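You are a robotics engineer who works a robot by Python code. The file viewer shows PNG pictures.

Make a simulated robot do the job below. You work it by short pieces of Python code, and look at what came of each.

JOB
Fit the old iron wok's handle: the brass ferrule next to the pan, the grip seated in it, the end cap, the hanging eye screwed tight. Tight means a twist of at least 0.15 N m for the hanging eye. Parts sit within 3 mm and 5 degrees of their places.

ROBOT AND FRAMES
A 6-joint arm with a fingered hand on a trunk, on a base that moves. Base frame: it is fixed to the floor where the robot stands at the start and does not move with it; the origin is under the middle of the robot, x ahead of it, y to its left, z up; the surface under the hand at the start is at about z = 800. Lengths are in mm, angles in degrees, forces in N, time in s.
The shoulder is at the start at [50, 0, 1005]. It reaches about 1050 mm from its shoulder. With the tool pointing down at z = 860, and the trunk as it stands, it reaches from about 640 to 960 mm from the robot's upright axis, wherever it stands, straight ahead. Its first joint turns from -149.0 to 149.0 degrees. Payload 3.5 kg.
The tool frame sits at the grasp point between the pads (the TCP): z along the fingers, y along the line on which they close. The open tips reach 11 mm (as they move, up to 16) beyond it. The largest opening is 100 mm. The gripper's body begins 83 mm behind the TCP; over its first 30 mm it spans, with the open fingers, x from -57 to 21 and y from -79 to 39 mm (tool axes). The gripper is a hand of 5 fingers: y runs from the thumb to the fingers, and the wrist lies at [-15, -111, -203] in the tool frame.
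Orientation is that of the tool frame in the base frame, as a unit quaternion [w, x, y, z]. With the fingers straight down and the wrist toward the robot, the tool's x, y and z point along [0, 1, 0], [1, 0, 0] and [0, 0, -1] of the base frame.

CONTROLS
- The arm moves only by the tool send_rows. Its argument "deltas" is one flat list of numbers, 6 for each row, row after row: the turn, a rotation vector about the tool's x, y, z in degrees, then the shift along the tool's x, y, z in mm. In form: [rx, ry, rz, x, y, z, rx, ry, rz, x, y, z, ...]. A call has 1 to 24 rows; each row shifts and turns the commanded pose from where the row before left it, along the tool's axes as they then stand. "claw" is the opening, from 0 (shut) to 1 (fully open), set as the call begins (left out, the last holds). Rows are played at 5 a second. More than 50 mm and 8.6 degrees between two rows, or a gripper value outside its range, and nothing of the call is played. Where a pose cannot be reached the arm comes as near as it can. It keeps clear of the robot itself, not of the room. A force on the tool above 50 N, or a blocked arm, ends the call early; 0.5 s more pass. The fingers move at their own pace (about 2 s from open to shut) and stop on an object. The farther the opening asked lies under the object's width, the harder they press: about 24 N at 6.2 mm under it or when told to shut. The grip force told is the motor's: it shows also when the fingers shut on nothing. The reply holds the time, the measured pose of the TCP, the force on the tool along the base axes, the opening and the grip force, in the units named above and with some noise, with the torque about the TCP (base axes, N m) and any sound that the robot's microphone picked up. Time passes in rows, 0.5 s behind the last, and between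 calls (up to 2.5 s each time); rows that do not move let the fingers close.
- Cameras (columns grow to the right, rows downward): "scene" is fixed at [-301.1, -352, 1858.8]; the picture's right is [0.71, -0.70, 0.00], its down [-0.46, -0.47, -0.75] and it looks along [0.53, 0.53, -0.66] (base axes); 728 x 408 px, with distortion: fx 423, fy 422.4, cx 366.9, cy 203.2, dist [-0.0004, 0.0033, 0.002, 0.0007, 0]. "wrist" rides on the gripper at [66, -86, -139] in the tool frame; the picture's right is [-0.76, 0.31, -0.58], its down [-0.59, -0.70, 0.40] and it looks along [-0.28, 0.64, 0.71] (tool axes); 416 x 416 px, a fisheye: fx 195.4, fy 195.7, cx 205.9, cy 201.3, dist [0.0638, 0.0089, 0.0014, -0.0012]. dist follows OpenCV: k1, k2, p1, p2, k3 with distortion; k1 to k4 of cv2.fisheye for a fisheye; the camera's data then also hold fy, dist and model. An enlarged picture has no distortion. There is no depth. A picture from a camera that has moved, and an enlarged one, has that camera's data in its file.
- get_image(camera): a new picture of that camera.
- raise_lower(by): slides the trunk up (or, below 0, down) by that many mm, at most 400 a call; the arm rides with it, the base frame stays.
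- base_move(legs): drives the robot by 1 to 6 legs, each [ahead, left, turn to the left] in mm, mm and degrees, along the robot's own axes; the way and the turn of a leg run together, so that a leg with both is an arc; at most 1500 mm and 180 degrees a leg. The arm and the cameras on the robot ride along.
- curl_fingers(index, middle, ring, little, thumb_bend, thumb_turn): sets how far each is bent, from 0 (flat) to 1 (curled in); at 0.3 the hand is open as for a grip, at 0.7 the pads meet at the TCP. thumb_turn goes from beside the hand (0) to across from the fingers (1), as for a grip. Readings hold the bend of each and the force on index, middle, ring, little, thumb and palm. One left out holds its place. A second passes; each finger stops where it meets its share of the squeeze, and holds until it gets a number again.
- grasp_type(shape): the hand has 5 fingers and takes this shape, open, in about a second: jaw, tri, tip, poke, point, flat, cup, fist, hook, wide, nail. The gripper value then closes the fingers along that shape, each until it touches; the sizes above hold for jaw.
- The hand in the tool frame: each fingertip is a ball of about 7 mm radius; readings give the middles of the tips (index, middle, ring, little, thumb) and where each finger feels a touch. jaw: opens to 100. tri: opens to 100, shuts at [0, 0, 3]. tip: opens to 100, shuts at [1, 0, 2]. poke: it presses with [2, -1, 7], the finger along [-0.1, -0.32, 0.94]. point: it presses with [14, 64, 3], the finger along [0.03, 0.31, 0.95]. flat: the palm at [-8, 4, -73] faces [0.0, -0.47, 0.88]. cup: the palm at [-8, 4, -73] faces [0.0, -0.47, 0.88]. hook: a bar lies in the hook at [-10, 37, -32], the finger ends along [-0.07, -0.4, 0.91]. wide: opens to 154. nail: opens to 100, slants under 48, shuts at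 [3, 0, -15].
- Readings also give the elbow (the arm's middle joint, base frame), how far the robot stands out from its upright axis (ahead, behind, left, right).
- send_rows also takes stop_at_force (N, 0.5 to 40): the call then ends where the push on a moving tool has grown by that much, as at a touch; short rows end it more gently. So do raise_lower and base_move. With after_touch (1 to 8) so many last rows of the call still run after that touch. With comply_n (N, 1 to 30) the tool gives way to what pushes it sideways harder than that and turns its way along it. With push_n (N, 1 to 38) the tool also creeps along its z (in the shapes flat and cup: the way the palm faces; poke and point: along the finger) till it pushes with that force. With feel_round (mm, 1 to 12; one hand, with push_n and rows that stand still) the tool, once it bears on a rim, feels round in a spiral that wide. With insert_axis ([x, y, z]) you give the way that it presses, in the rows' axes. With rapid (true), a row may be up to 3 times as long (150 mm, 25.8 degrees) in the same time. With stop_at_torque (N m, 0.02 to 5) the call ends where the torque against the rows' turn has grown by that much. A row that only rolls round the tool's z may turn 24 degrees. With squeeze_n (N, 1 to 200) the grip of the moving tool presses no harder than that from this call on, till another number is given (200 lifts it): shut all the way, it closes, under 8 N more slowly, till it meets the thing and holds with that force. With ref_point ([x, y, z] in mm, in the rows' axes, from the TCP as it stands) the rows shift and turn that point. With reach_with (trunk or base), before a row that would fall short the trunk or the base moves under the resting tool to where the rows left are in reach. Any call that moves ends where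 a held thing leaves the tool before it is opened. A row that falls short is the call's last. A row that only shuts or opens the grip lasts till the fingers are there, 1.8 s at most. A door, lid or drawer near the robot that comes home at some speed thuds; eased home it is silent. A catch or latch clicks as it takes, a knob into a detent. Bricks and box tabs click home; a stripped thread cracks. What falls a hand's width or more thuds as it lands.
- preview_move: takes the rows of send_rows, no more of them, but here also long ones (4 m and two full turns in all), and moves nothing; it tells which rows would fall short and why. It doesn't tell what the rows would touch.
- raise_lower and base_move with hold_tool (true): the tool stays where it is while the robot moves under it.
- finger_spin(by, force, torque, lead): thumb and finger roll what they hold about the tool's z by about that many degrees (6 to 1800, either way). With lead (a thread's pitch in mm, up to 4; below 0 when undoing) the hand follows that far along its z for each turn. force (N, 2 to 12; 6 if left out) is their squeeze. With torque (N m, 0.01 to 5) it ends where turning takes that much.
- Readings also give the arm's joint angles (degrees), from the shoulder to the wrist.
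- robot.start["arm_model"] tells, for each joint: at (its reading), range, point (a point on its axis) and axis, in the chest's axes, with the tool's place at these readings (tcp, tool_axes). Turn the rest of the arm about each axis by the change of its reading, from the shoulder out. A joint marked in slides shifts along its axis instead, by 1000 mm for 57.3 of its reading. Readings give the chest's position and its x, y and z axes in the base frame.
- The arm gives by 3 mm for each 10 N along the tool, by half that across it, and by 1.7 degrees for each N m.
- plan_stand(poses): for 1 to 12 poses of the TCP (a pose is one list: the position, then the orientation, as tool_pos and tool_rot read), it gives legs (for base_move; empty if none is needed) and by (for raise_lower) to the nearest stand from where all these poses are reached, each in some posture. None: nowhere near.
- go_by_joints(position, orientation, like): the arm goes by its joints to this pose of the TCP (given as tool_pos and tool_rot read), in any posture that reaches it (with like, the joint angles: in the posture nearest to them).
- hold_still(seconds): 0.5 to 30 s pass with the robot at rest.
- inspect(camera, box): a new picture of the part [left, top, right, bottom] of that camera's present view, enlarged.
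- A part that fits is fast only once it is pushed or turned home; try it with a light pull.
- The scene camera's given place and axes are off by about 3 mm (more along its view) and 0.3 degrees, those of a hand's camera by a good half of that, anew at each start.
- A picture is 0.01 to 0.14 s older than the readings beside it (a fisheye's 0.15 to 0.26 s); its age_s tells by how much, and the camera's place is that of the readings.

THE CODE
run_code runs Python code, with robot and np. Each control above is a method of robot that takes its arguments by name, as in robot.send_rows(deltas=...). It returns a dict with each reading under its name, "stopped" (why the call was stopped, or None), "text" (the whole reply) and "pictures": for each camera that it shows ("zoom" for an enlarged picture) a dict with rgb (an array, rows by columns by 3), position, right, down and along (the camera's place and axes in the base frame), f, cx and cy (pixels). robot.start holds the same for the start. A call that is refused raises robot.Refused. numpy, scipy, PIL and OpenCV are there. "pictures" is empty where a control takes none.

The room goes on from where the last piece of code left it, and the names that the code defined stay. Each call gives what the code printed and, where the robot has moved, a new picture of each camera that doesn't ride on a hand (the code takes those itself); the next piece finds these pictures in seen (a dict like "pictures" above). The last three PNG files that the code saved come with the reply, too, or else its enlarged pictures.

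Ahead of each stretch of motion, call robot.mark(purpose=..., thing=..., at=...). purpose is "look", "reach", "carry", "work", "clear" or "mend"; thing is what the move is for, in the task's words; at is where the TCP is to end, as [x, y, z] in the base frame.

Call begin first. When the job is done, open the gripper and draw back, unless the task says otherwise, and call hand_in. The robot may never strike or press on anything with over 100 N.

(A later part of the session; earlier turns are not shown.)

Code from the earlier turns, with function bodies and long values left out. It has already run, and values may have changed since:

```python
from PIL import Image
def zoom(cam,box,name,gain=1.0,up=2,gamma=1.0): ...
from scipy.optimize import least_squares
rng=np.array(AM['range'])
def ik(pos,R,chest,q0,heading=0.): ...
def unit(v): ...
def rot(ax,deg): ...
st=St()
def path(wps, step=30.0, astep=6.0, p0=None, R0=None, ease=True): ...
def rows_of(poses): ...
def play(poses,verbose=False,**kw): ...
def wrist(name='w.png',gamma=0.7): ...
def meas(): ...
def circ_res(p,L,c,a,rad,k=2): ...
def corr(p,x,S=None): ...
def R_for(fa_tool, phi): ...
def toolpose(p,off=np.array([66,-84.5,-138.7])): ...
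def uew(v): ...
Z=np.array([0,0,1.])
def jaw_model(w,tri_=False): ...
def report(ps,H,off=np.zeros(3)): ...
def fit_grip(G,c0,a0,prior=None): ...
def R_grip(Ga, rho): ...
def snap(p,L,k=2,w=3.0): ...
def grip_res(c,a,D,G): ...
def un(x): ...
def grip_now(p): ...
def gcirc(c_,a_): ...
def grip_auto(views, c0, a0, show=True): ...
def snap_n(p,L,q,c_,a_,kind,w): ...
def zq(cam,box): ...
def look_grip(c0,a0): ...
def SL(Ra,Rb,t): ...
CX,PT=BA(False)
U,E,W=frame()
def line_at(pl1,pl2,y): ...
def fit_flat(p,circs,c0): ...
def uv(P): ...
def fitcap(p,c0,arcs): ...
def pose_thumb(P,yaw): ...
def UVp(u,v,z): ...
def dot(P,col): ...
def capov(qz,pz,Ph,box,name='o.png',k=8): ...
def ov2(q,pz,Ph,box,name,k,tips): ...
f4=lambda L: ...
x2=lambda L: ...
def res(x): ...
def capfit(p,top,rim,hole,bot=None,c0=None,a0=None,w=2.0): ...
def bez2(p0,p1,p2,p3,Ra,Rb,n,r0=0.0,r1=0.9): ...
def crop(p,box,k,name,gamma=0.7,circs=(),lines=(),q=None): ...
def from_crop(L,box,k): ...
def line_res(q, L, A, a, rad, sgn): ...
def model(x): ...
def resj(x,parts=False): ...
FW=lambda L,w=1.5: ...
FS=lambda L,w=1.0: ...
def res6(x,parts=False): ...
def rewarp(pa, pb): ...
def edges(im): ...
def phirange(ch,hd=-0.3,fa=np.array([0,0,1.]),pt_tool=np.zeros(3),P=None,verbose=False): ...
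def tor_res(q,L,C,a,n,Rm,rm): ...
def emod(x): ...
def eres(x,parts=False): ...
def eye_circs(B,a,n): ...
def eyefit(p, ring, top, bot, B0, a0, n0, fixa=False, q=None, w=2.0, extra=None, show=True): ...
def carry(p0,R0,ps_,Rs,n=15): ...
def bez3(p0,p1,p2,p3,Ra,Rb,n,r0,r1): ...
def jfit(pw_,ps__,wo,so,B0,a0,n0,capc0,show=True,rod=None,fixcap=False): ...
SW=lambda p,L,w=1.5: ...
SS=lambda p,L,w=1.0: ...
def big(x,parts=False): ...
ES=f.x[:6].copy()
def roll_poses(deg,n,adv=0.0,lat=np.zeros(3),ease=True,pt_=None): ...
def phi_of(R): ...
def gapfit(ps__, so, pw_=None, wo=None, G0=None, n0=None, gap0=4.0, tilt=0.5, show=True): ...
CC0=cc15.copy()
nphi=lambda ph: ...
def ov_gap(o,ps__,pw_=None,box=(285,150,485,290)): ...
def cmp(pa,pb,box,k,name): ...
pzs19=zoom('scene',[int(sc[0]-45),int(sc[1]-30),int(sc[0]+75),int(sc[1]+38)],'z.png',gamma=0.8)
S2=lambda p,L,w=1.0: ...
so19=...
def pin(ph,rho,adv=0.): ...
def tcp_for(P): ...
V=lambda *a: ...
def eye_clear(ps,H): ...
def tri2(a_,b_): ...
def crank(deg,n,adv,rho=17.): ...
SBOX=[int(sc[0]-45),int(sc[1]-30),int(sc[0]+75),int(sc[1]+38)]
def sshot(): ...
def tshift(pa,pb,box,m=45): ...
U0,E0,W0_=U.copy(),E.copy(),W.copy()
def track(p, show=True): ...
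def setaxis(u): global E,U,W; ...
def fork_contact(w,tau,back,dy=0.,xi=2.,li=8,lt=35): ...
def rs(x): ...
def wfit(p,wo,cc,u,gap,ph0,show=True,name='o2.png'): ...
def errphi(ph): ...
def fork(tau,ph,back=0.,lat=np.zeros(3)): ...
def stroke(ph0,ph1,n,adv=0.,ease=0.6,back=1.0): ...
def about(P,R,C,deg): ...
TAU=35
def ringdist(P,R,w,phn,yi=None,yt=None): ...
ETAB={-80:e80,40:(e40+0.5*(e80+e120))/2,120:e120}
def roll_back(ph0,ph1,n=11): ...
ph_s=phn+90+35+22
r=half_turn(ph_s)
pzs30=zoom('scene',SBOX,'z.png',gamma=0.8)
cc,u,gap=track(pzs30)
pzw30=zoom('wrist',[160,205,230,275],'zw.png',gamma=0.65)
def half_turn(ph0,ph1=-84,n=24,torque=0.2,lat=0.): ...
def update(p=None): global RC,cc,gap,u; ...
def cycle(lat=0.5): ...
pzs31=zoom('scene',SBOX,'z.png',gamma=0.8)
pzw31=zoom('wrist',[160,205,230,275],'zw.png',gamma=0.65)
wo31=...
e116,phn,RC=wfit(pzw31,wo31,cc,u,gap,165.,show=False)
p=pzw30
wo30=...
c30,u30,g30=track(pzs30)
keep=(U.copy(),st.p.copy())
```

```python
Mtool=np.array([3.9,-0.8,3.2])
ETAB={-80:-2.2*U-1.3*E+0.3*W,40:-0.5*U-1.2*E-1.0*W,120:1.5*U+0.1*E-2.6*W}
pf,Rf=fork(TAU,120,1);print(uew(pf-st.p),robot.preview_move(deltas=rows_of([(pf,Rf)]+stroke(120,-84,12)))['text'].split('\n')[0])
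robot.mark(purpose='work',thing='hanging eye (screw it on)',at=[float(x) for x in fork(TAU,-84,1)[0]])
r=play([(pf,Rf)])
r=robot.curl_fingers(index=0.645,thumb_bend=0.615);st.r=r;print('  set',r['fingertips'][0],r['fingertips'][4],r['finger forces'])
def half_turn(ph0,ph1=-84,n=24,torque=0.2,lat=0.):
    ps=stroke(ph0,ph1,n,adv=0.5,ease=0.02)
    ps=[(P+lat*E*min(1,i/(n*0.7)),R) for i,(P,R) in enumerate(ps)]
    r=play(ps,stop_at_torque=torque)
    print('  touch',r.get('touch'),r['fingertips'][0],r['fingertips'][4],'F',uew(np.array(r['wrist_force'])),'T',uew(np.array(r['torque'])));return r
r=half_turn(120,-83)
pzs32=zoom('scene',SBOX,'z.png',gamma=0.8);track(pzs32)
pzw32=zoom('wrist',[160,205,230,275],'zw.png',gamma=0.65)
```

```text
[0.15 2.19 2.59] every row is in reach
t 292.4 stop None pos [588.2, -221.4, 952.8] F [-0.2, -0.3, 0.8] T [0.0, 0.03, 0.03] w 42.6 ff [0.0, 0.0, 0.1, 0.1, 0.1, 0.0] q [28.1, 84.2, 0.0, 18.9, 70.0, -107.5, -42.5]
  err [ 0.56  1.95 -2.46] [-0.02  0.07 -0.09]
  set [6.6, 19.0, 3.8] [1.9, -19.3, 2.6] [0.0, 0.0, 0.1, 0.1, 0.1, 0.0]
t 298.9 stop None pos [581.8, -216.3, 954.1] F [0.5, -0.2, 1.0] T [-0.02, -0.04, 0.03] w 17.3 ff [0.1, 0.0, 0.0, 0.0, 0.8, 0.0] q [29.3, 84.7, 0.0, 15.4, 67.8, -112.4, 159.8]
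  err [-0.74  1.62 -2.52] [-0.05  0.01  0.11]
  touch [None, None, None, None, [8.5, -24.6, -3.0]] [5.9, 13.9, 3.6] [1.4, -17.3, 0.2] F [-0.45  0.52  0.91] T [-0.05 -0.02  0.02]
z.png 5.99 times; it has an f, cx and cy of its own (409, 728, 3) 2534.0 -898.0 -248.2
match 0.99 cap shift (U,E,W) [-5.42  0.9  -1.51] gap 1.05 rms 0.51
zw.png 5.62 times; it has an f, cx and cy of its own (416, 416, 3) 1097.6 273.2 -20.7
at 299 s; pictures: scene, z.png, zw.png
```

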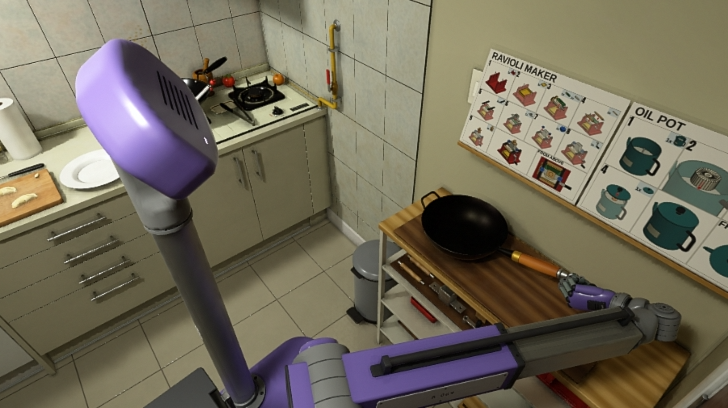

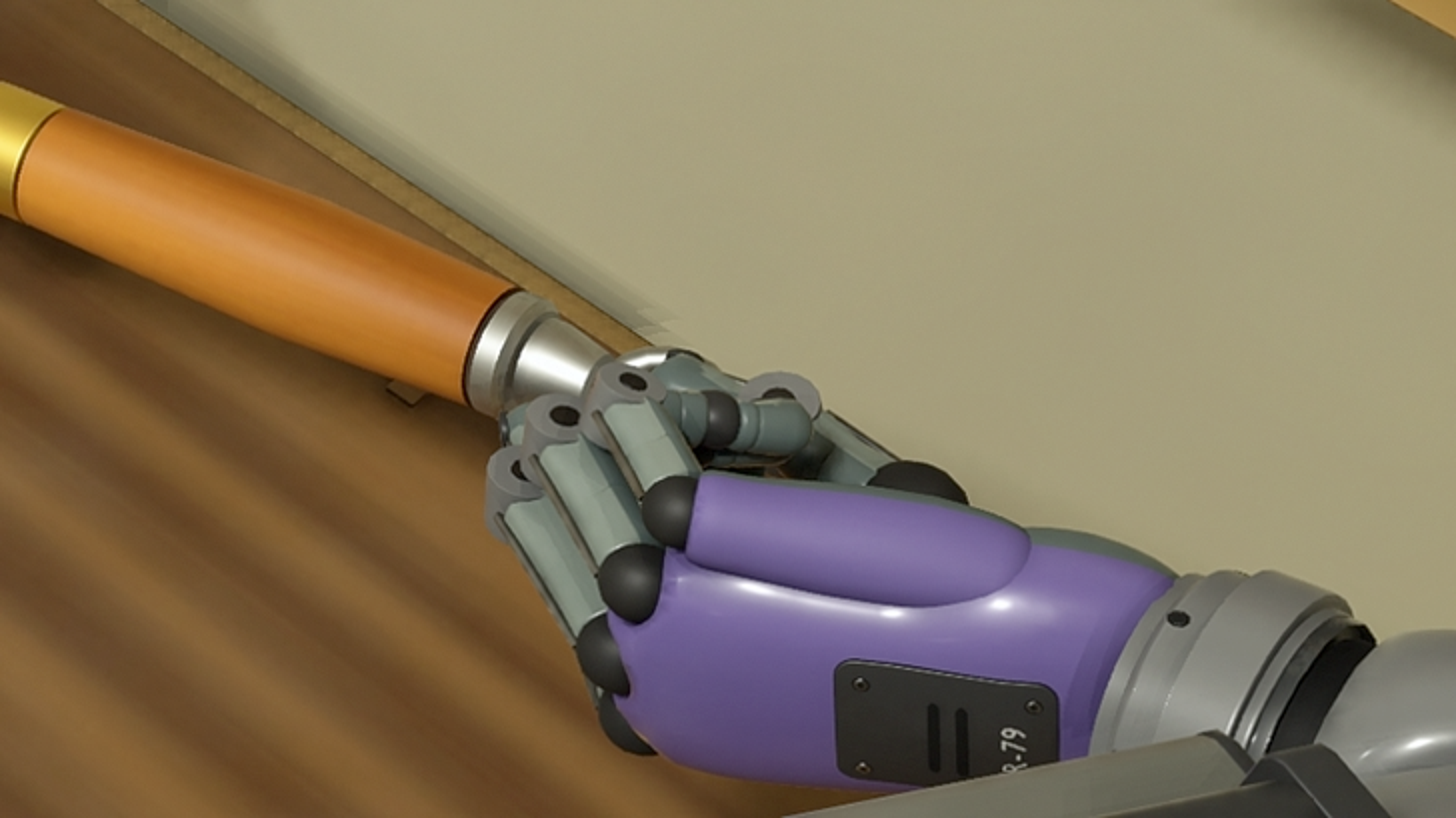

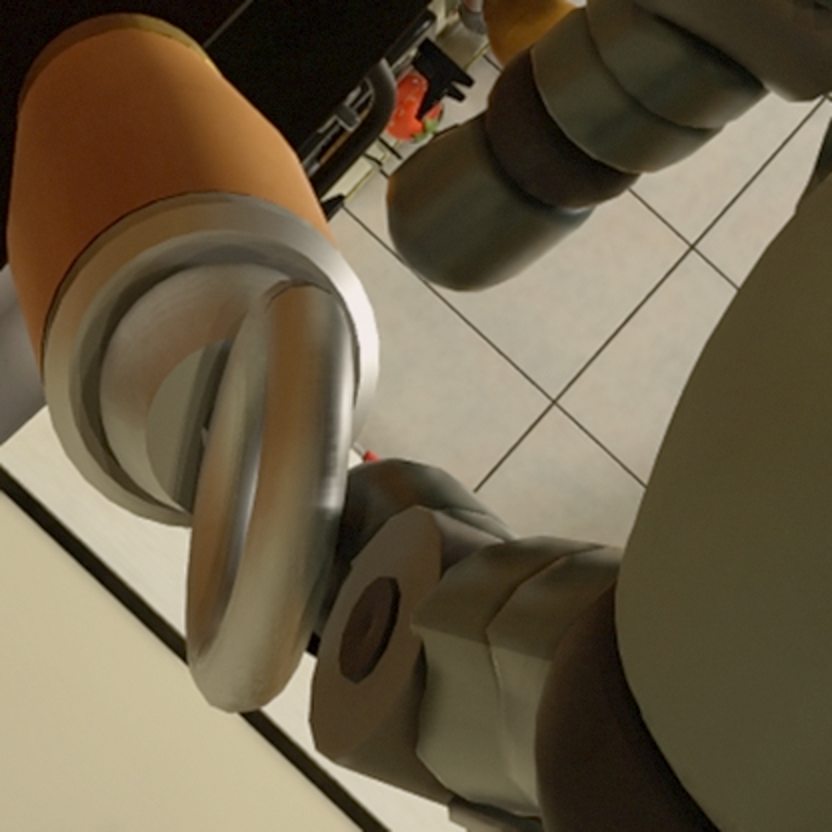

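```python
print(st.r['text'])
p=pzw32
wo32=dict(ring=SW(p,[(187,620),(190,540),(205,450),(230,355),(262,298),(300,283),(340,300),(356,360),(353,440),(340,540),(305,650),(270,700),(235,712),(200,690)]),
 top=SW(p,[(147,425),(158,385),(185,357),(215,344),(155,470),(180,505)]),bot=SW(p,[(100,395),(110,340),(145,292),(195,267),(245,264),(110,450),(140,490)]),
 cbot=SW(p,[(43,370),(55,305),(90,248),(150,207),(220,195),(55,440),(95,495),(150,520)]),ctop=SW(p,[(80,380),(92,322),(128,275),(180,246),(240,243),(92,445),(128,490)]))
d,s_=tshift(pzs19,pzs32,(190,150,238,200));print(d,s_)
sh=lambda L,dd:[(x+2*dd[0],y+2*dd[1]) for x,y in L]
so32={k:snap(pzs32,sh(so19[k][:4],d),w=1.2) for k in('ctop','crim','cbot')}
qs,qw=corr(pzs32,CX),corr(pzw32,CX);rb,rt,hn,hc,Rm,rm=ES
def un(x):
    c_=CC0+x[0]*U0+x[1]*E0+x[2]*W0_;u_=unit(U0-x[1]/330*E0-x[2]/280*W0_);q=dict(qw);q['position']=qw['position']+x[4:7]
    return c_,u_,c_+1.15*W-1.3*u_,q
def rs(x):
    c_,u_,B,q=un(x);n=nphi(x[3]);n=unit(n-(n@u_)*u_)
    return np.r_[np.array(tor_res(q,wo32['ring'],B-hc*u_,-u_,n,Rm,rm)+circ_res(q,wo32['bot'],B,u_,rb)+circ_res(q,wo32['top'],B-hn*u_,u_,rt)+circ_res(q,wo32['cbot'],c_+7.2*u_,u_,15))/0.8,
       np.array(circ_res(qs,so32['ctop'],c_,u_,12.9)+circ_res(qs,so32['crim'],c_+2.1*u_,u_,15)+circ_res(qs,so32['cbot'],c_+7.2*u_,u_,15))/0.35,x[4:7]/1.5]
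f=least_squares(rs,np.r_[0,8,-7,20,0,0,0.],loss='soft_l1');print(f.x.round(2),np.sqrt(np.mean(f.fun**2)))
c_,u_,B,q=un(f.x);pt,Rt=toolpose(pzw32);pt=pt+f.x[4:7];Cn=B-hc*u_
print('ring centre in tool',Rt.T@(Cn-pt),'rel old centre',uew(Cn-RC),'real-cmd',uew(pt-st.p))
crop(pzw32,(10,60,330,400),3,'o2.png',0.6,eye_circs(B,-u_,nphi(f.x[3])),q=q)
phn=f.x[3];x32=f.x.copy()
```

```text
time: 298.9
tool_pos: [581.8, -216.3, 954.1]
tool_rot: [0.612, -0.412, 0.651, 0.178]
wrist_force: [0.5, -0.2, 1.0]
torque: [-0.02, -0.04, 0.03]
grip_width: 17.3
finger_force: 0.4
shape: fingers
bend: [0.64, 0.91, 0.94, 0.96, 0.57, 1.0]
finger forces: [0.1, 0.0, 0.0, 0.0, 0.8, 0.0]
fingertips: [[5.9, 13.9, 3.6], [-7.8, -11.4, -32.6], [-24.3, -15.6, -41.3], [-33.2, -15.2, -49.6], [1.4, -17.3, 0.2]]
touch: [-, -, -, -, [8.5, -24.6, -3.0]]
joint angles: [29.3, 84.7, 0.0, 15.4, 67.8, -112.4, 159.8]
elbow: [444.9, -377.2, 1048.4]
joints allow a turn about the tool's z of: [10.0, -330.0]
trunk travel left (down, up): [-602.0, 108.0]
robot x, y, heading: [-163.3, -59.0, -0.2]
stands out: [776.0, 341.0, 310.0, 416.0]
chest position: [-164.7, -60.7, 1106.5]
chest axes: [[1.0, -0.0034, -0.0008], [0.0034, 1.0, 0.0], [0.0008, 0.0, 1.0]]
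[16.76  2.67] 0.987514317035675
[-0.92  8.08 -7.58 31.38 -3.45  0.44 -1.36] 2.148997301352391
ring centre in tool [ 12.32 -14.53   7.9 ] rel old centre [-0.04 14.85 -8.53] real-cmd [ 2.21 -1.32 -1.58]
at 299 s; pictures: o2.png
```

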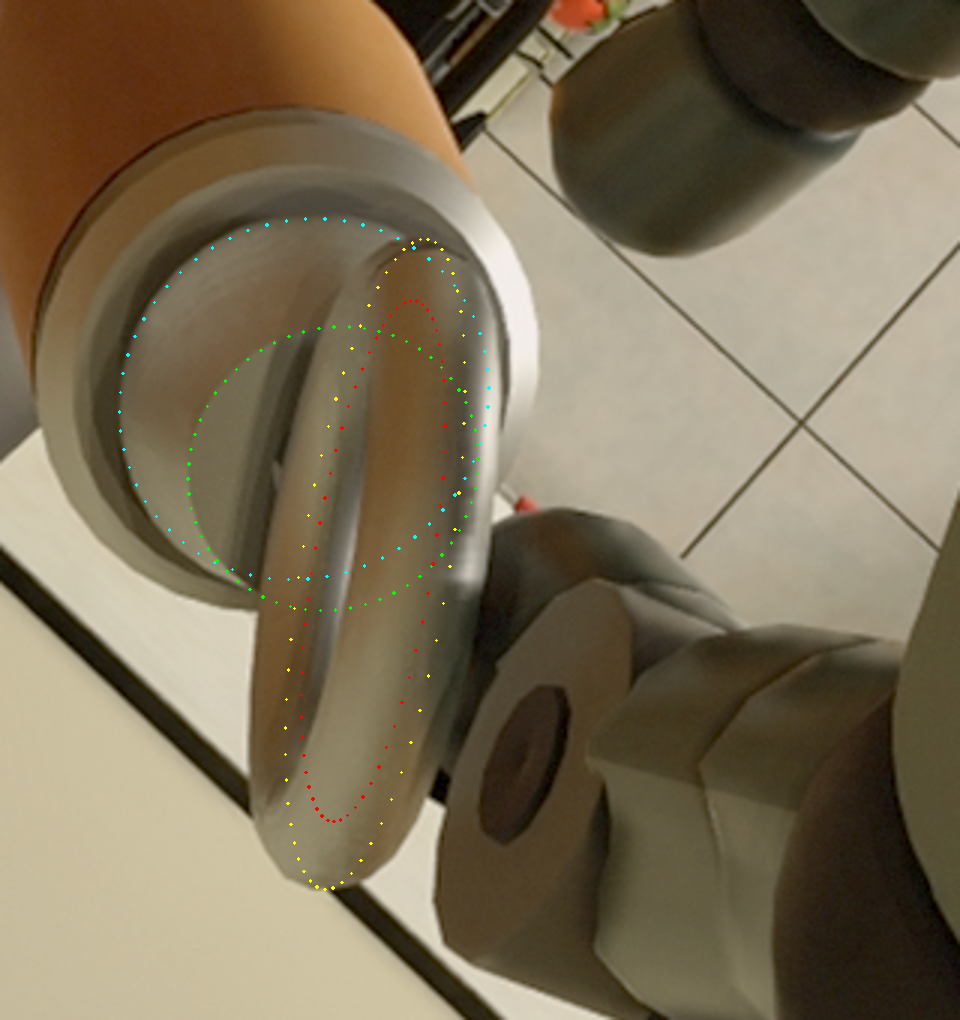

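```python
def rebase():
    st.p=meas()[0].copy()
rebase()
ETAB={-80:-1.0*U-0.6*E+0.9*W,40:-0.9*U-1.0*E-0.9*W,120:-0.3*U+0.5*E-1.3*W}
pu=st.p+11*W-1.5*E-1.5*U
ps=path([(pu,st.R)],step=2.4)
robot.mark(purpose='mend',thing='wok (let its handle back up from under the thumb)',at=[float(x) for x in pu])
r=play(ps);print(r.get('touch'),uew(np.array(r['wrist_force'])))
pzs33=zoom('scene',SBOX,'z.png',gamma=0.8);update(pzs33)
pzw33=zoom('wrist',[150,210,230,290],'zw.png',gamma=0.65)
```

```text
t 300.9 stop None pos [579.8, -213.3, 965.5] F [0.9, -0.3, -0.5] T [-0.03, 0.02, 0.02] w 15.9 ff [0.0, 0.1, 0.1, 0.0, 0.0, 0.1] q [29.2, 85.5, 0.0, 15.2, 68.2, -112.6, 160.5]
  err [-0.72  0.88  0.47] [0.1  0.1  0.25]
None [-0.04  0.93 -0.54]
z.png 5.99 times; it has an f, cx and cy of its own (409, 728, 3) 2534.0 -898.0 -248.2
match 0.98 cap shift (U,E,W) [-0.13 11.09  0.21] gap 1.10 rms 0.26
zw.png 4.76 times; it has an f, cx and cy of its own (416, 416, 3) 930.7 291.1 -41.4
at 301 s; pictures: scene, z.png, zw.png
```

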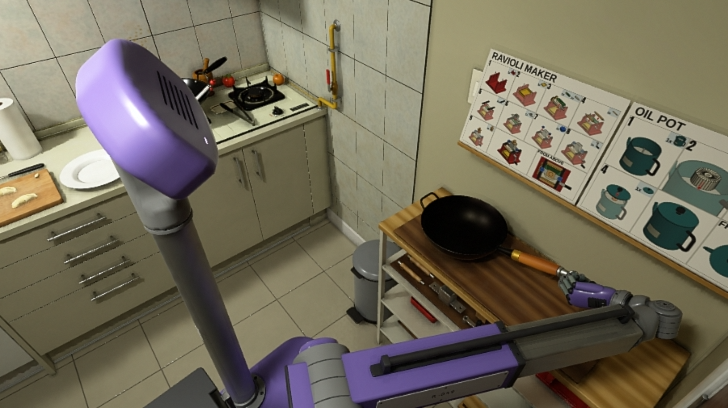

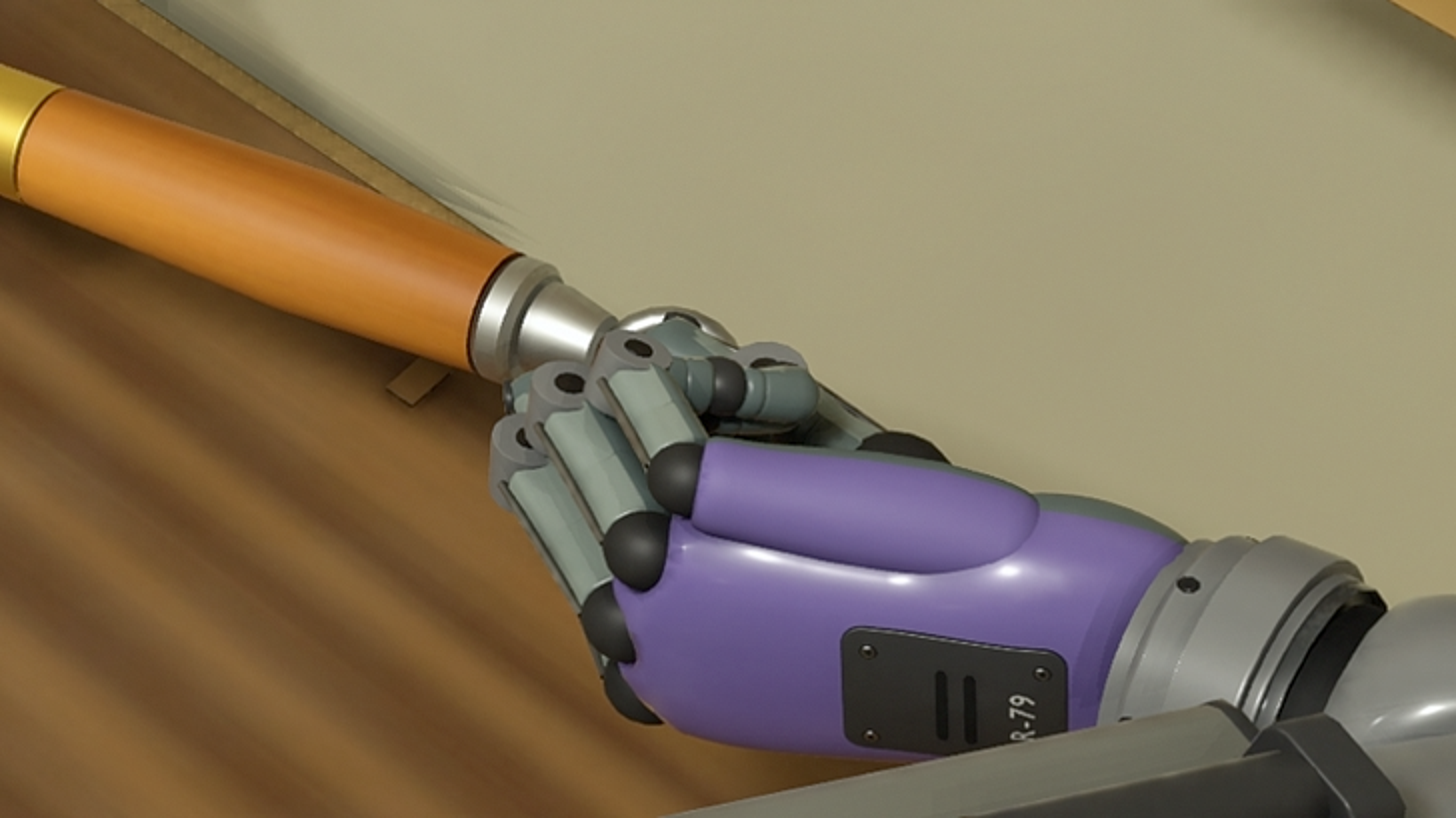

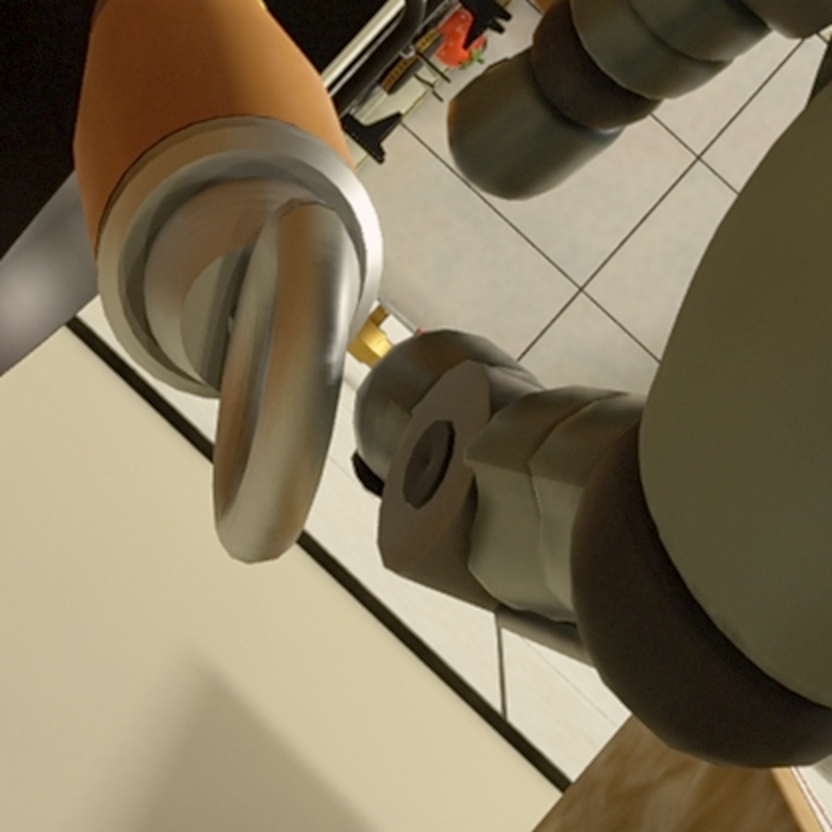

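```python
ch1=np.array(st.r['chest position']);qq=np.array(st.r['joint angles'])
for tau in (35,38):
    q_=qq.copy();row=[]
    for ph in (-96,-90,-84,-60,-30,0,30,60,80,95,105,112,120):
        P,R=fork(tau,ph,2.5);q_,e=ik(P,R,ch1,q_,-0.2);row.append((ph,round(q_[3],1),round(q_[5]),round(q_[6])))
    print(tau,row)
q_,e=ik(*meas(),ch1,qq,-0.2);print(q_.round(1),qq)
for ph in (80,90,100,110): print(ph,robot.preview_move(deltas=rows_of([fork(TAU,p_,2.5) for p_ in(-40,0,40,ph)]))['text'].split('\n')[0])
```

```text
35 [(-96, np.float64(17.1), -115, 173), (-90, np.float64(17.0), -115, 167), (-84, np.float64(16.9), -115, 160), (-60, np.float64(16.9), -114, 135), (-30, np.float64(17.3), -113, 103), (0, np.float64(18.1), -111, 73), (30, np.float64(19.0), -110, 43), (60, np.float64(19.8), -109, 14), (80, np.float64(20.2), -109, -5), (95, np.float64(20.3), -109, -19), (105, np.float64(20.4), -109, -29), (112, np.float64(20.4), -109, -36), (120, np.float64(20.4), -110, -43)]
38 [(-96, np.float64(16.4), -112, 173), (-90, np.float64(16.3), -112, 167), (-84, np.float64(16.3), -112, 160), (-60, np.float64(16.4), -112, 135), (-30, np.float64(17.1), -112, 104), (0, np.float64(18.2), -112, 73), (30, np.float64(19.4), -112, 43), (60, np.float64(20.4), -112, 14), (80, np.float64(20.8), -112, -5), (95, np.float64(20.9), -112, -20), (105, np.float64(20.9), -111, -29), (112, np.float64(20.9), -111, -36), (120, np.float64(20.8), -111, -43)]
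[  29.2   85.4    0.    15.1   68.2 -112.6  160.6] [  29.2   85.5    0.    15.2   68.2 -112.6  160.5]
80 would fall short: row 4 (row 4: joint 3 at its end (1 is at the shoulder); short by 4.0 mm and 40.0 degrees; no clear posture reaches the last pose from here; it does with the base 100.0 mm ahead and 0.0 to the left; it does with the tool turned by [14.0, 3.0, -27.0] degrees about the base axes; with reach_with the robot looks for a place from which the rows are in reach)
90 would fall short: row 4 (row 4: joint 3 at its end (1 is at the shoulder); short by 5.0 mm and 50.0 degrees; no clear posture reaches the last pose from here; it does with the base 100.0 mm ahead and 0.0 to the left; it does with the tool turned by [-1.0, -9.0, -29.0] degrees about the base axes; with reach_with the robot looks for a place from which the rows are in reach)
100 would fall short: row 4 (row 4: joint 3 at its end (1 is at the shoulder); short by 5.0 mm and 60.0 degrees; no clear posture reaches the last pose from here; it does with the base 100.0 mm ahead and 0.0 to the left; it does with the tool turned by [5.0, -9.0, -28.0] degrees about the base axes; with reach_with the robot looks for a place from which the rows are in reach)
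110 would fall short: row 4 (row 4: joint 3 at its end (1 is at the shoulder); short by 6.0 mm and 70.0 degrees; no clear posture reaches the last pose from here; it does with the base 100.0 mm ahead and 0.0 to the left; it does with the tool turned by [10.0, -9.0, -27.0] degrees about the base axes; with reach_with the robot looks for a place from which the rows are in reach)
at 301 s; pictures: scene
```

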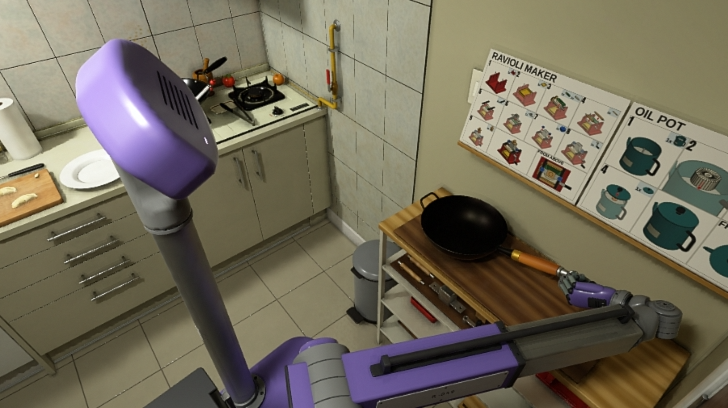

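```python
p=robot.get_image(camera='scene')['pictures']['scene'];Image.fromarray(p['rgb']).resize((1456,816),Image.LANCZOS).save('s.png')
pz=sshot();Image.fromarray(((pz['rgb']/255.)**0.7*255).astype(np.uint8)).resize((1456,816),Image.LANCZOS).save('z.png')
pw=wrist()
print(SBOX);update(pz)
```

```text
[518, 245, 638, 313]
match 0.98 cap shift (U,E,W) [-0.12 11.09  0.21] gap 1.10 rms 0.28
at 301 s; pictures: s.png, z.png, w.png
```

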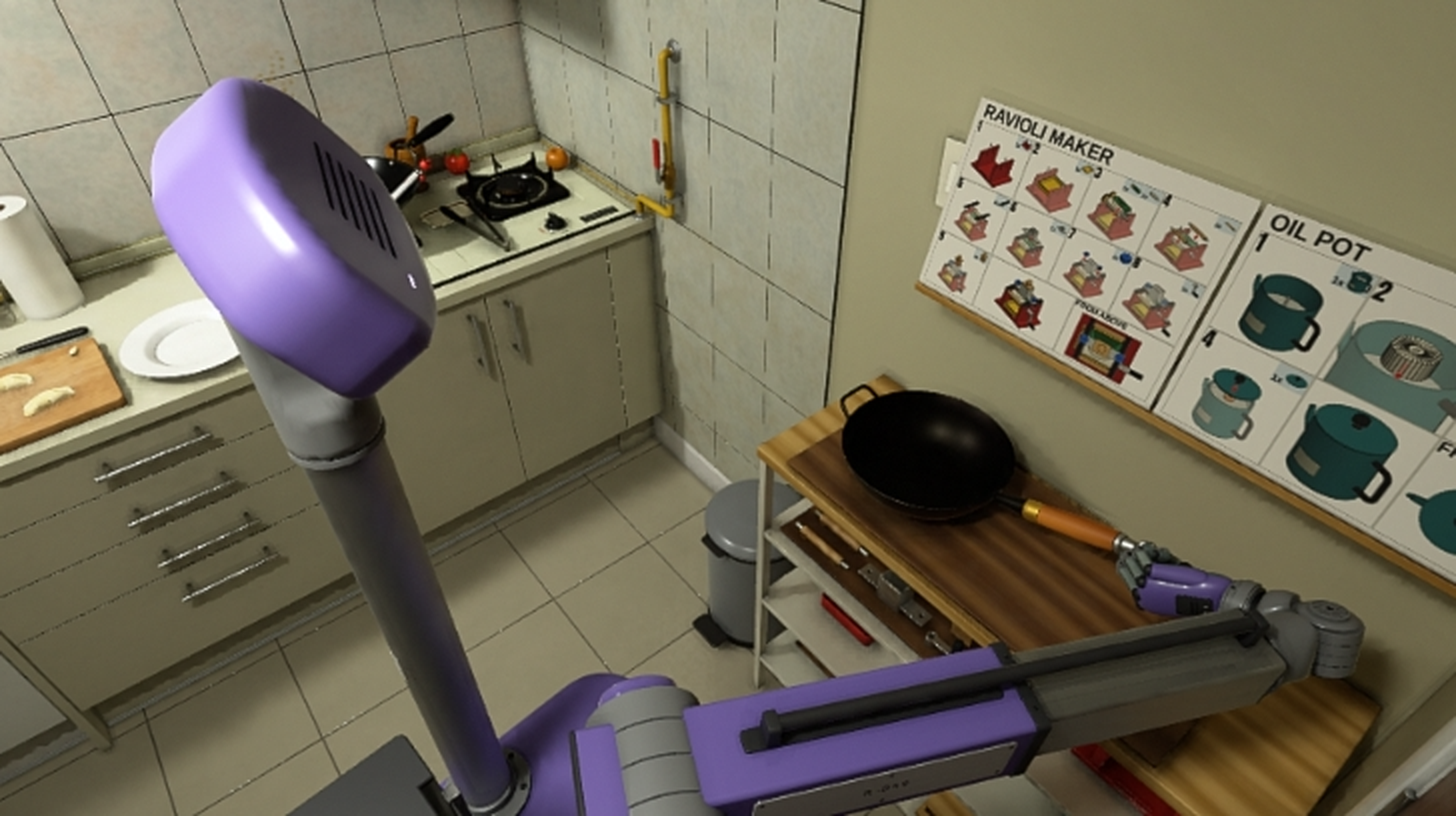

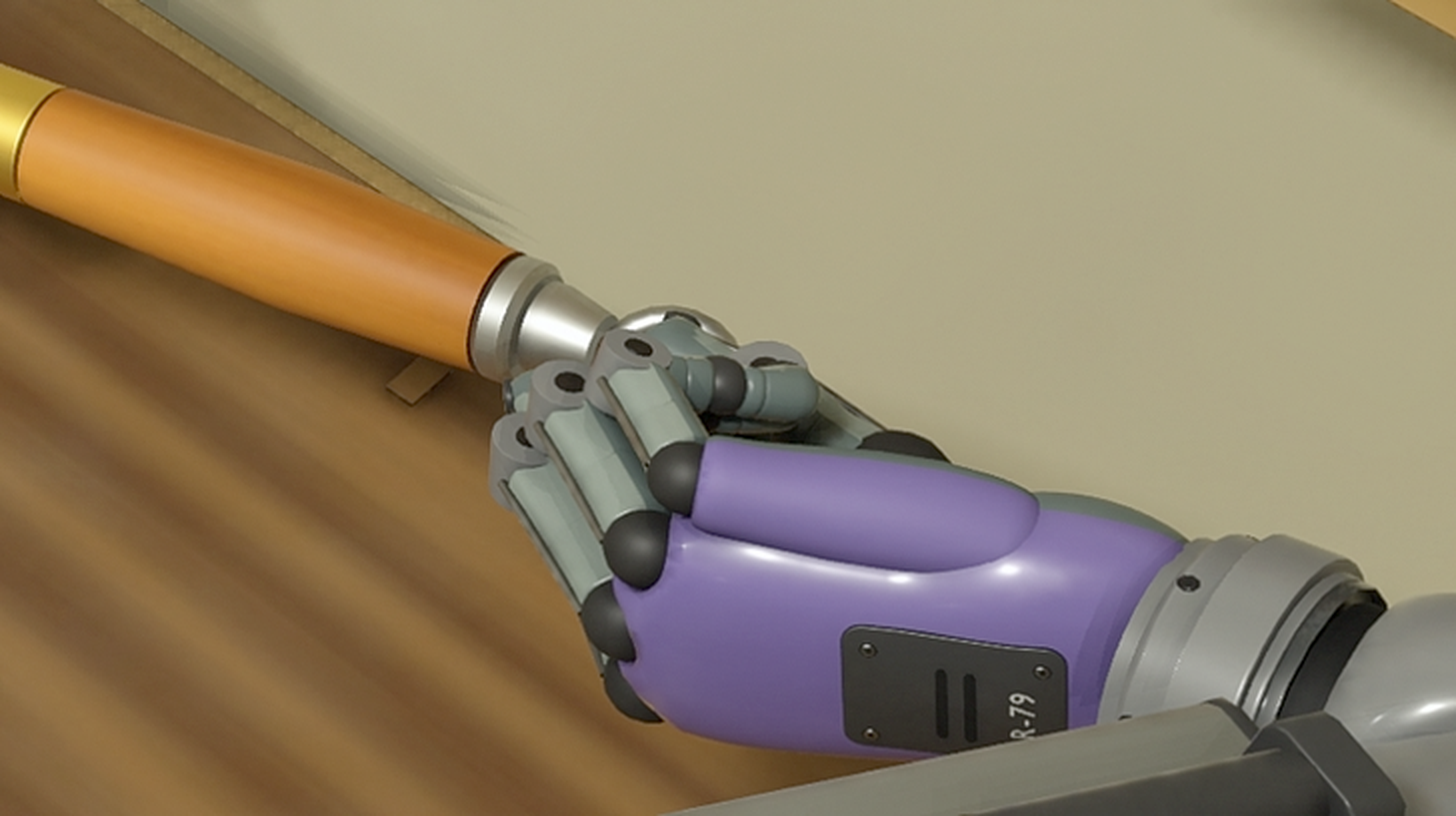

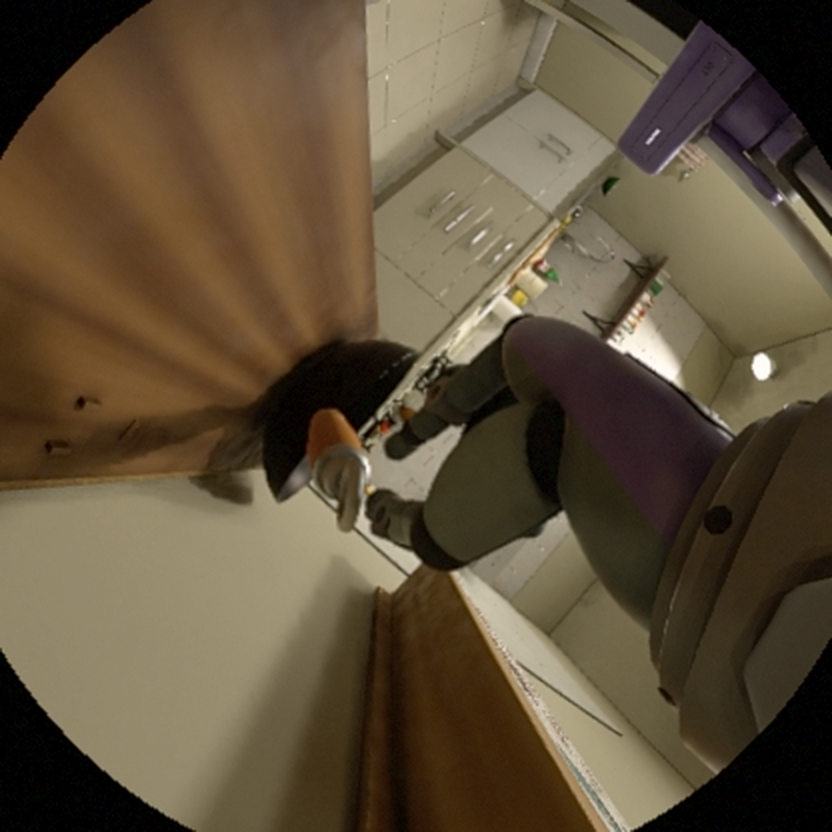

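```python
ch0=np.array(st.r['chest position']);hd=st.r['robot x, y, heading'][2]
print(rng.T)
for dx in (25,35,45):
  for tau in (35,37):
    q=np.array(st.r['joint angles']);out=[]
    for ph in (-90,-83,-70,-40,0,40,80,120,140,160):
        P,R=fork(tau,ph,2.5);q,e=ik(P,R,ch0+np.array([dx,0,0]),q,hd);out.append((ph,round(q[3],1),round(q[5],1),round(q[6])))
    print(dx,tau,out)
for ph in (-83,-40,0,40,80,120,140,160):
    print(ph);report([fork(36,ph,2.5)],jaw_model(50,True))
pw=zoom('wrist',[140,195,220,275],'zw.png',gamma=0.6)
```

```text
[[-147.   38.    0.    0. -164. -115. -172.]
 [ 147.  138.    0.   19.  164.  115.  172.]]
25 35 [(-90, np.float64(15.7), np.float64(-115.3), 166), (-83, np.float64(15.7), np.float64(-115.3), 159), (-70, np.float64(15.6), np.float64(-115.1), 145), (-40, np.float64(15.9), np.float64(-114.1), 113), (0, np.float64(16.9), np.float64(-112.2), 72), (40, np.float64(18.1), np.float64(-110.5), 33), (80, np.float64(18.9), np.float64(-109.7), -6), (120, np.float64(19.1), np.float64(-110.2), -44), (140, np.float64(18.9), np.float64(-110.9), -63), (160, np.float64(18.5), np.float64(-111.7), -82)]
25 37 [(-90, np.float64(15.3), np.float64(-113.5), 166), (-83, np.float64(15.3), np.float64(-113.6), 159), (-70, np.float64(15.3), np.float64(-113.6), 145), (-40, np.float64(15.7), np.float64(-113.3), 113), (0, np.float64(17.0), np.float64(-112.6), 72), (40, np.float64(18.4), np.float64(-111.9), 33), (80, np.float64(19.3), np.float64(-111.4), -6), (120, np.float64(19.4), np.float64(-111.4), -44), (140, np.float64(19.1), np.float64(-111.6), -63), (160, np.float64(18.5), np.float64(-111.9), -82)]
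35 35 [(-90, np.float64(15.3), np.float64(-115.7), 166), (-83, np.float64(15.2), np.float64(-115.6), 158), (-70, np.float64(15.2), np.float64(-115.4), 145), (-40, np.float64(15.4), np.float64(-114.4), 113), (0, np.float64(16.4), np.float64(-112.5), 72), (40, np.float64(17.6), np.float64(-110.8), 32), (80, np.float64(18.4), np.float64(-110.0), -6), (120, np.float64(18.6), np.float64(-110.5), -44), (140, np.float64(18.4), np.float64(-111.2), -63), (160, np.float64(18.0), np.float64(-112.0), -82)]
35 37 [(-90, np.float64(14.8), np.float64(-113.9), 166), (-83, np.float64(14.8), np.float64(-113.9), 158), (-70, np.float64(14.8), np.float64(-113.9), 145), (-40, np.float64(15.2), np.float64(-113.7), 113), (0, np.float64(16.5), np.float64(-112.9), 72), (40, np.float64(17.9), np.float64(-112.2), 32), (80, np.float64(18.8), np.float64(-111.7), -6), (120, np.float64(18.9), np.float64(-111.7), -44), (140, np.float64(18.6), np.float64(-111.9), -63), (160, np.float64(18.0), np.float64(-112.2), -82)]
45 35 [(-90, np.float64(14.8), np.float64(-116.0), 166), (-83, np.float64(14.7), np.float64(-116.0), 158), (-70, np.float64(14.7), np.float64(-115.8), 144), (-40, np.float64(14.9), np.float64(-114.8), 113), (0, np.float64(15.9), np.float64(-112.8), 72), (40, np.float64(17.1), np.float64(-111.1), 32), (80, np.float64(17.9), np.float64(-110.3), -6), (120, np.float64(18.1), np.float64(-110.8), -44), (140, np.float64(17.9), np.float64(-111.5), -63), (160, np.float64(17.5), np.float64(-112.3), -82)]
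45 37 [(-90, np.float64(14.3), np.float64(-114.2), 166), (-83, np.float64(14.3), np.float64(-114.3), 158), (-70, np.float64(14.3), np.float64(-114.3), 144), (-40, np.float64(14.7), np.float64(-114.0), 113), (0, np.float64(16.0), np.float64(-113.3), 72), (40, np.float64(17.4), np.float64(-112.5), 32), (80, np.float64(18.3), np.float64(-112.0), -6), (120, np.float64(18.4), np.float64(-112.0), -44), (140, np.float64(18.1), np.float64(-112.2), -63), (160, np.float64(17.5), np.float64(-112.5), -82)]
-83
        ['wok', 'handle', 'mat', 'wall', 'ledge', 'eye', 'side']
 fingers [206.   6. 122. 168. 115.  88. 272.] [0 0 0 0 0 0 0]
   thumb [243.  42. 147. 121. 104.  80. 200.] [0 0 0 0 0 0 0]
    body [268.  68. 135. 163.  81.  73. 162.] [0 0 0 0 0 0 0]
   wrist [367. 153. 172. 134.  42.  47.  52.] [0 0 0 0 0 0 0]
     cam [393. 182. 113. 138. 114.  78. 113.] [0 0 0 0 0 0 0]
-40
        ['wok', 'handle', 'mat', 'wall', 'ledge', 'eye', 'side']
 fingers [207.   9.  92. 165. 137.  88. 260.] [0 0 0 0 0 0 0]
   thumb [243.  40. 142. 133.  99.  80. 196.] [0 0 0 0 0 0 0]
    body [270.  71.  94. 156. 112.  73. 155.] [0 0 0 0 0 0 0]
   wrist [368. 153. 146. 135.  60.  47.  43.] [0 0 0 0 0 0 0]
     cam [391. 185. 127.  91. 117.  78. 118.] [0 0 0 0 0 0 0]
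0
        ['wok', 'handle', 'mat', 'wall', 'ledge', 'eye', 'side']
 fingers [207.  16.  77. 143. 152.  88. 250.] [0 0 0 0 0 0 0]
   thumb [243.  36. 138. 137. 102.  80. 194.] [0 0 0 0 0 0 0]
    body [272.  76.  79. 136. 116.  73. 151.] [0 0 0 0 0 0 0]
   wrist [368. 154. 128. 118.  66.  47.  38.] [0 0 0 0 0 0 0]
     cam [389. 186. 164.  68.  82.  78. 131.] [0 0 0 0 0 0 0]
40
        ['wok', 'handle', 'mat', 'wall', 'ledge', 'eye', 'side']
 fingers [206.  22.  72. 100. 158.  88. 247.] [0 0 0 0 0 0 0]
   thumb [243.  32. 142. 123. 109.  80. 196.] [0 0 0 0 0 0 0]
    body [270.  81.  64.  99. 106.  73. 147.] [0 0 0 0 0 0 0]
   wrist [368. 155. 124.  93.  60.  47.  37.] [0 0 0 0 0 0 0]
     cam [389. 186. 178.  74.  39.  78. 136.] [0 0 0 0 0 0 0]
80
        ['wok', 'handle', 'mat', 'wall', 'ledge', 'eye', 'side']
 fingers [206.  23.  90.  80. 130.  88. 254.] [0 0 0 0 0 0 0]
   thumb [244.  31. 143. 116.  98.  80. 200.] [0 0 0 0 0 0 0]
    body [267.  84.  87.  77.  88.  73. 150.] [0 0 0 0 0 0 0]
   wrist [368. 157. 137.  72.  43.  47.  42.] [0 0 0 0 0 0 0]
     cam [390. 184. 198. 109.  14.  78. 142.] [0 0 0 0 0 0 0]
120
        ['wok', 'handle', 'mat', 'wall', 'ledge', 'eye', 'side']
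 fingers [206.  22. 119.  70.  87.  88. 262.] [0 0 0 0 0 0 0]
   thumb [245.  32. 128. 119.  85.  80. 204.] [0 0 0 0 0 0 0]
    body [267.  83. 136.  61.  65.  73. 159.] [0 0 0 0 0 0 0]
   wrist [367. 157. 160.  64.  20.  47.  49.] [0 0 0 0 0 0 0]
     cam [391. 182. 215. 127.  48.  78. 147.] [0 0 0 0 0 0 0]
140
        ['wok', 'handle', 'mat', 'wall', 'ledge', 'eye', 'side']
 fingers [206.  22. 136.  71.  70.  88. 266.] [0 0 0 0 0 0 0]
   thumb [245.  34. 122. 124.  81.  80. 206.] [0 0 0 0 0 0 0]
    body [267.  82. 163.  63.  56.  73. 164.] [0 0 0 0 0 0 0]
   wrist [367. 157. 173.  66.   8.  47.  53.] [0 0 0 0 0 0 0]
     cam [391. 181. 219. 137.  59.  78. 148.] [0 0 0 0 0 0 0]
160
        ['wok', 'handle', 'mat', 'wall', 'ledge', 'eye', 'side']
 fingers [206.  21. 150.  80.  65.  88. 269.] [0 0 0 0 0 0 0]
   thumb [245.  35. 119. 130.  79.  80. 207.] [0 0 0 0 0 0 0]
    body [268.  80. 180.  75.  50.  73. 169.] [0 0 0 0 0 0 0]
   wrist [367. 157. 184.  73.  -2.  47.  56.] [0 0 0 0 0 0 0]
     cam [391. 180. 212. 147.  63.  78. 142.] [0 0 0 0 0 0 0]
zw.png 4.86 times; it has an f, cx and cy of its own (416, 416, 3) 950.6 344.1 31.2
at 301 s; pictures: zw.png
```

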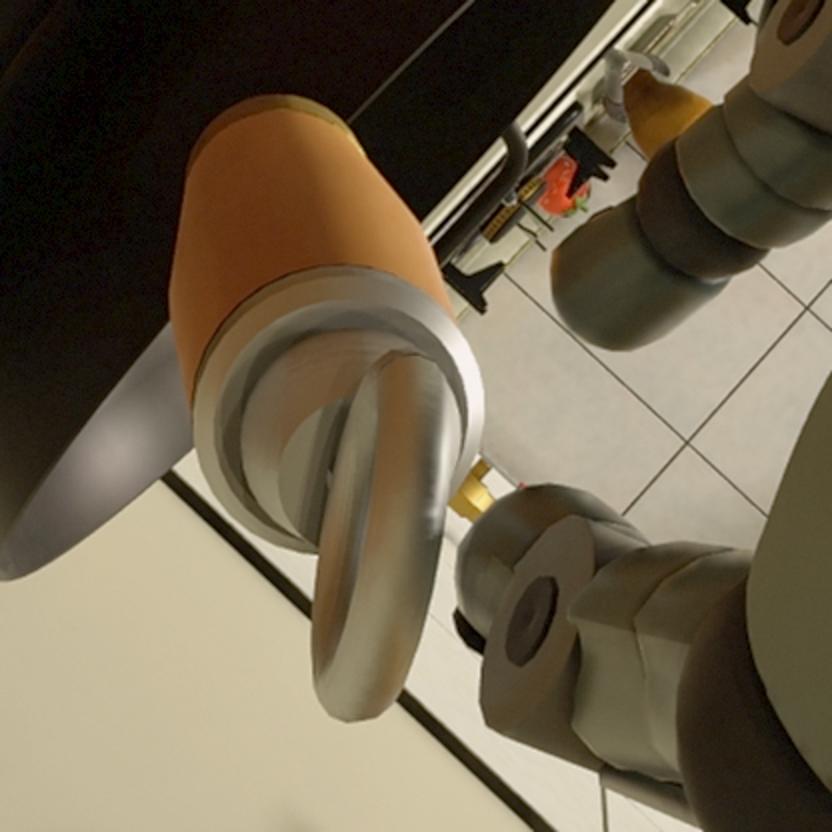

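```python
YAW=-6.
def fork(tau,ph,back=0.,lat=np.zeros(3)):
    fa=np.array([0,np.sin(np.radians(tau)),np.cos(np.radians(tau))]);R=rot(Z,YAW)@R_for(fa,ph)
    return RC-back*U+lat-R@Mtool-errphi(ph),R
for YAW in (-5.,-6.,-7.):
  for tau in (31,33,35):
    q=np.array(st.r['joint angles']);out=[]
    for ph in (-90,-83,-40,0,40,80,100,120,140):
        P,R=fork(tau,ph,2.5);q,e=ik(P,R,ch0,q,hd);out.append((ph,float(round(q[3],1)),float(round(q[5],1))))
    print(YAW,tau,out)
YAW=-6.
report([fork(32,ph,2.5) for ph in np.arange(-88,131,10)],jaw_model(50,True))
q=np.array(st.r['joint angles']);print(ik(*meas(),ch0,q,hd),q)
```

```text
-5.0 31 [(-90, 16.8, -113.9), (-83, 16.7, -113.7), (-40, 16.5, -110.8), (0, 16.8, -106.5), (40, 17.6, -102.8), (80, 18.3, -101.4), (100, 18.6, -101.8), (120, 18.8, -102.8), (140, 18.8, -104.4)]
-5.0 33 [(-90, 16.4, -112.1), (-83, 16.3, -112.0), (-40, 16.3, -110.0), (0, 16.9, -106.9), (40, 17.9, -104.3), (80, 18.8, -103.2), (100, 19.0, -103.5), (120, 19.1, -104.1), (140, 19.0, -105.2)]
-5.0 35 [(-90, 16.0, -110.2), (-83, 15.9, -110.2), (-40, 16.0, -109.1), (0, 17.0, -107.3), (40, 18.3, -105.7), (80, 19.2, -105.0), (100, 19.4, -105.1), (120, 19.4, -105.4), (140, 19.2, -106.0)]
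-6.0 31 [(-90, 16.6, -113.0), (-83, 16.5, -112.9), (-40, 16.3, -110.0), (0, 16.6, -105.7), (40, 17.3, -102.0), (80, 18.1, -100.6), (100, 18.4, -101.0), (120, 18.6, -102.0), (140, 18.6, -103.6)]
-6.0 33 [(-90, 16.2, -111.2), (-83, 16.1, -111.1), (-40, 16.0, -109.1), (0, 16.7, -106.1), (40, 17.7, -103.4), (80, 18.6, -102.4), (100, 18.8, -102.6), (120, 18.9, -103.3), (140, 18.8, -104.4)]
-6.0 35 [(-90, 15.7, -109.3), (-83, 15.7, -109.3), (-40, 15.8, -108.2), (0, 16.8, -106.5), (40, 18.0, -104.9), (80, 19.0, -104.2), (100, 19.2, -104.3), (120, 19.2, -104.6), (140, 19.0, -105.2)]
-7.0 31 [(-90, 16.4, -112.2), (-83, 16.3, -112.0), (-40, 16.0, -109.2), (0, 16.4, -104.9), (40, 17.1, -101.2), (80, 17.9, -99.8), (100, 18.2, -100.1), (120, 18.4, -101.1), (140, 18.4, -102.7)]
-7.0 33 [(-90, 16.0, -110.3), (-83, 15.9, -110.2), (-40, 15.8, -108.3), (0, 16.5, -105.2), (40, 17.5, -102.6), (80, 18.3, -101.6), (100, 18.6, -101.8), (120, 18.7, -102.5), (140, 18.6, -103.5)]
-7.0 35 [(-90, 15.5, -108.5), (-83, 15.5, -108.4), (-40, 15.6, -107.4), (0, 16.6, -105.6), (40, 17.8, -104.0), (80, 18.8, -103.4), (100, 19.0, -103.4), (120, 19.0, -103.8), (140, 18.8, -104.4)]
        ['wok', 'handle', 'mat', 'wall', 'ledge', 'eye', 'side']
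 fingers [205.   4.  75.  77.  85.  88. 243.] [ 0  0 13 21 21  0 14]
   thumb [240.  28. 126. 121.  93.  80. 196.] [14 17 21  0 21  0 10]
    body [266.  67.  68.  68.  73.  73. 147.] [ 0  0 12 21 21  0 16]
   wrist [366. 152. 133. 101.  36.  47.  39.] [ 2  3 13 21 21  0 15]
     cam [388. 180. 114.  85.  22.  78. 113.] [21 21  0  9 15  0  1]
(array([  29.17,   85.41,    0.  ,   15.11,   68.18, -112.61,  160.62]), np.float64(1.8101414355035336e-13)) [  29.2   85.5    0.    15.2   68.2 -112.6  160.5]
at 301 s; pictures: none, as the robot has not moved
```

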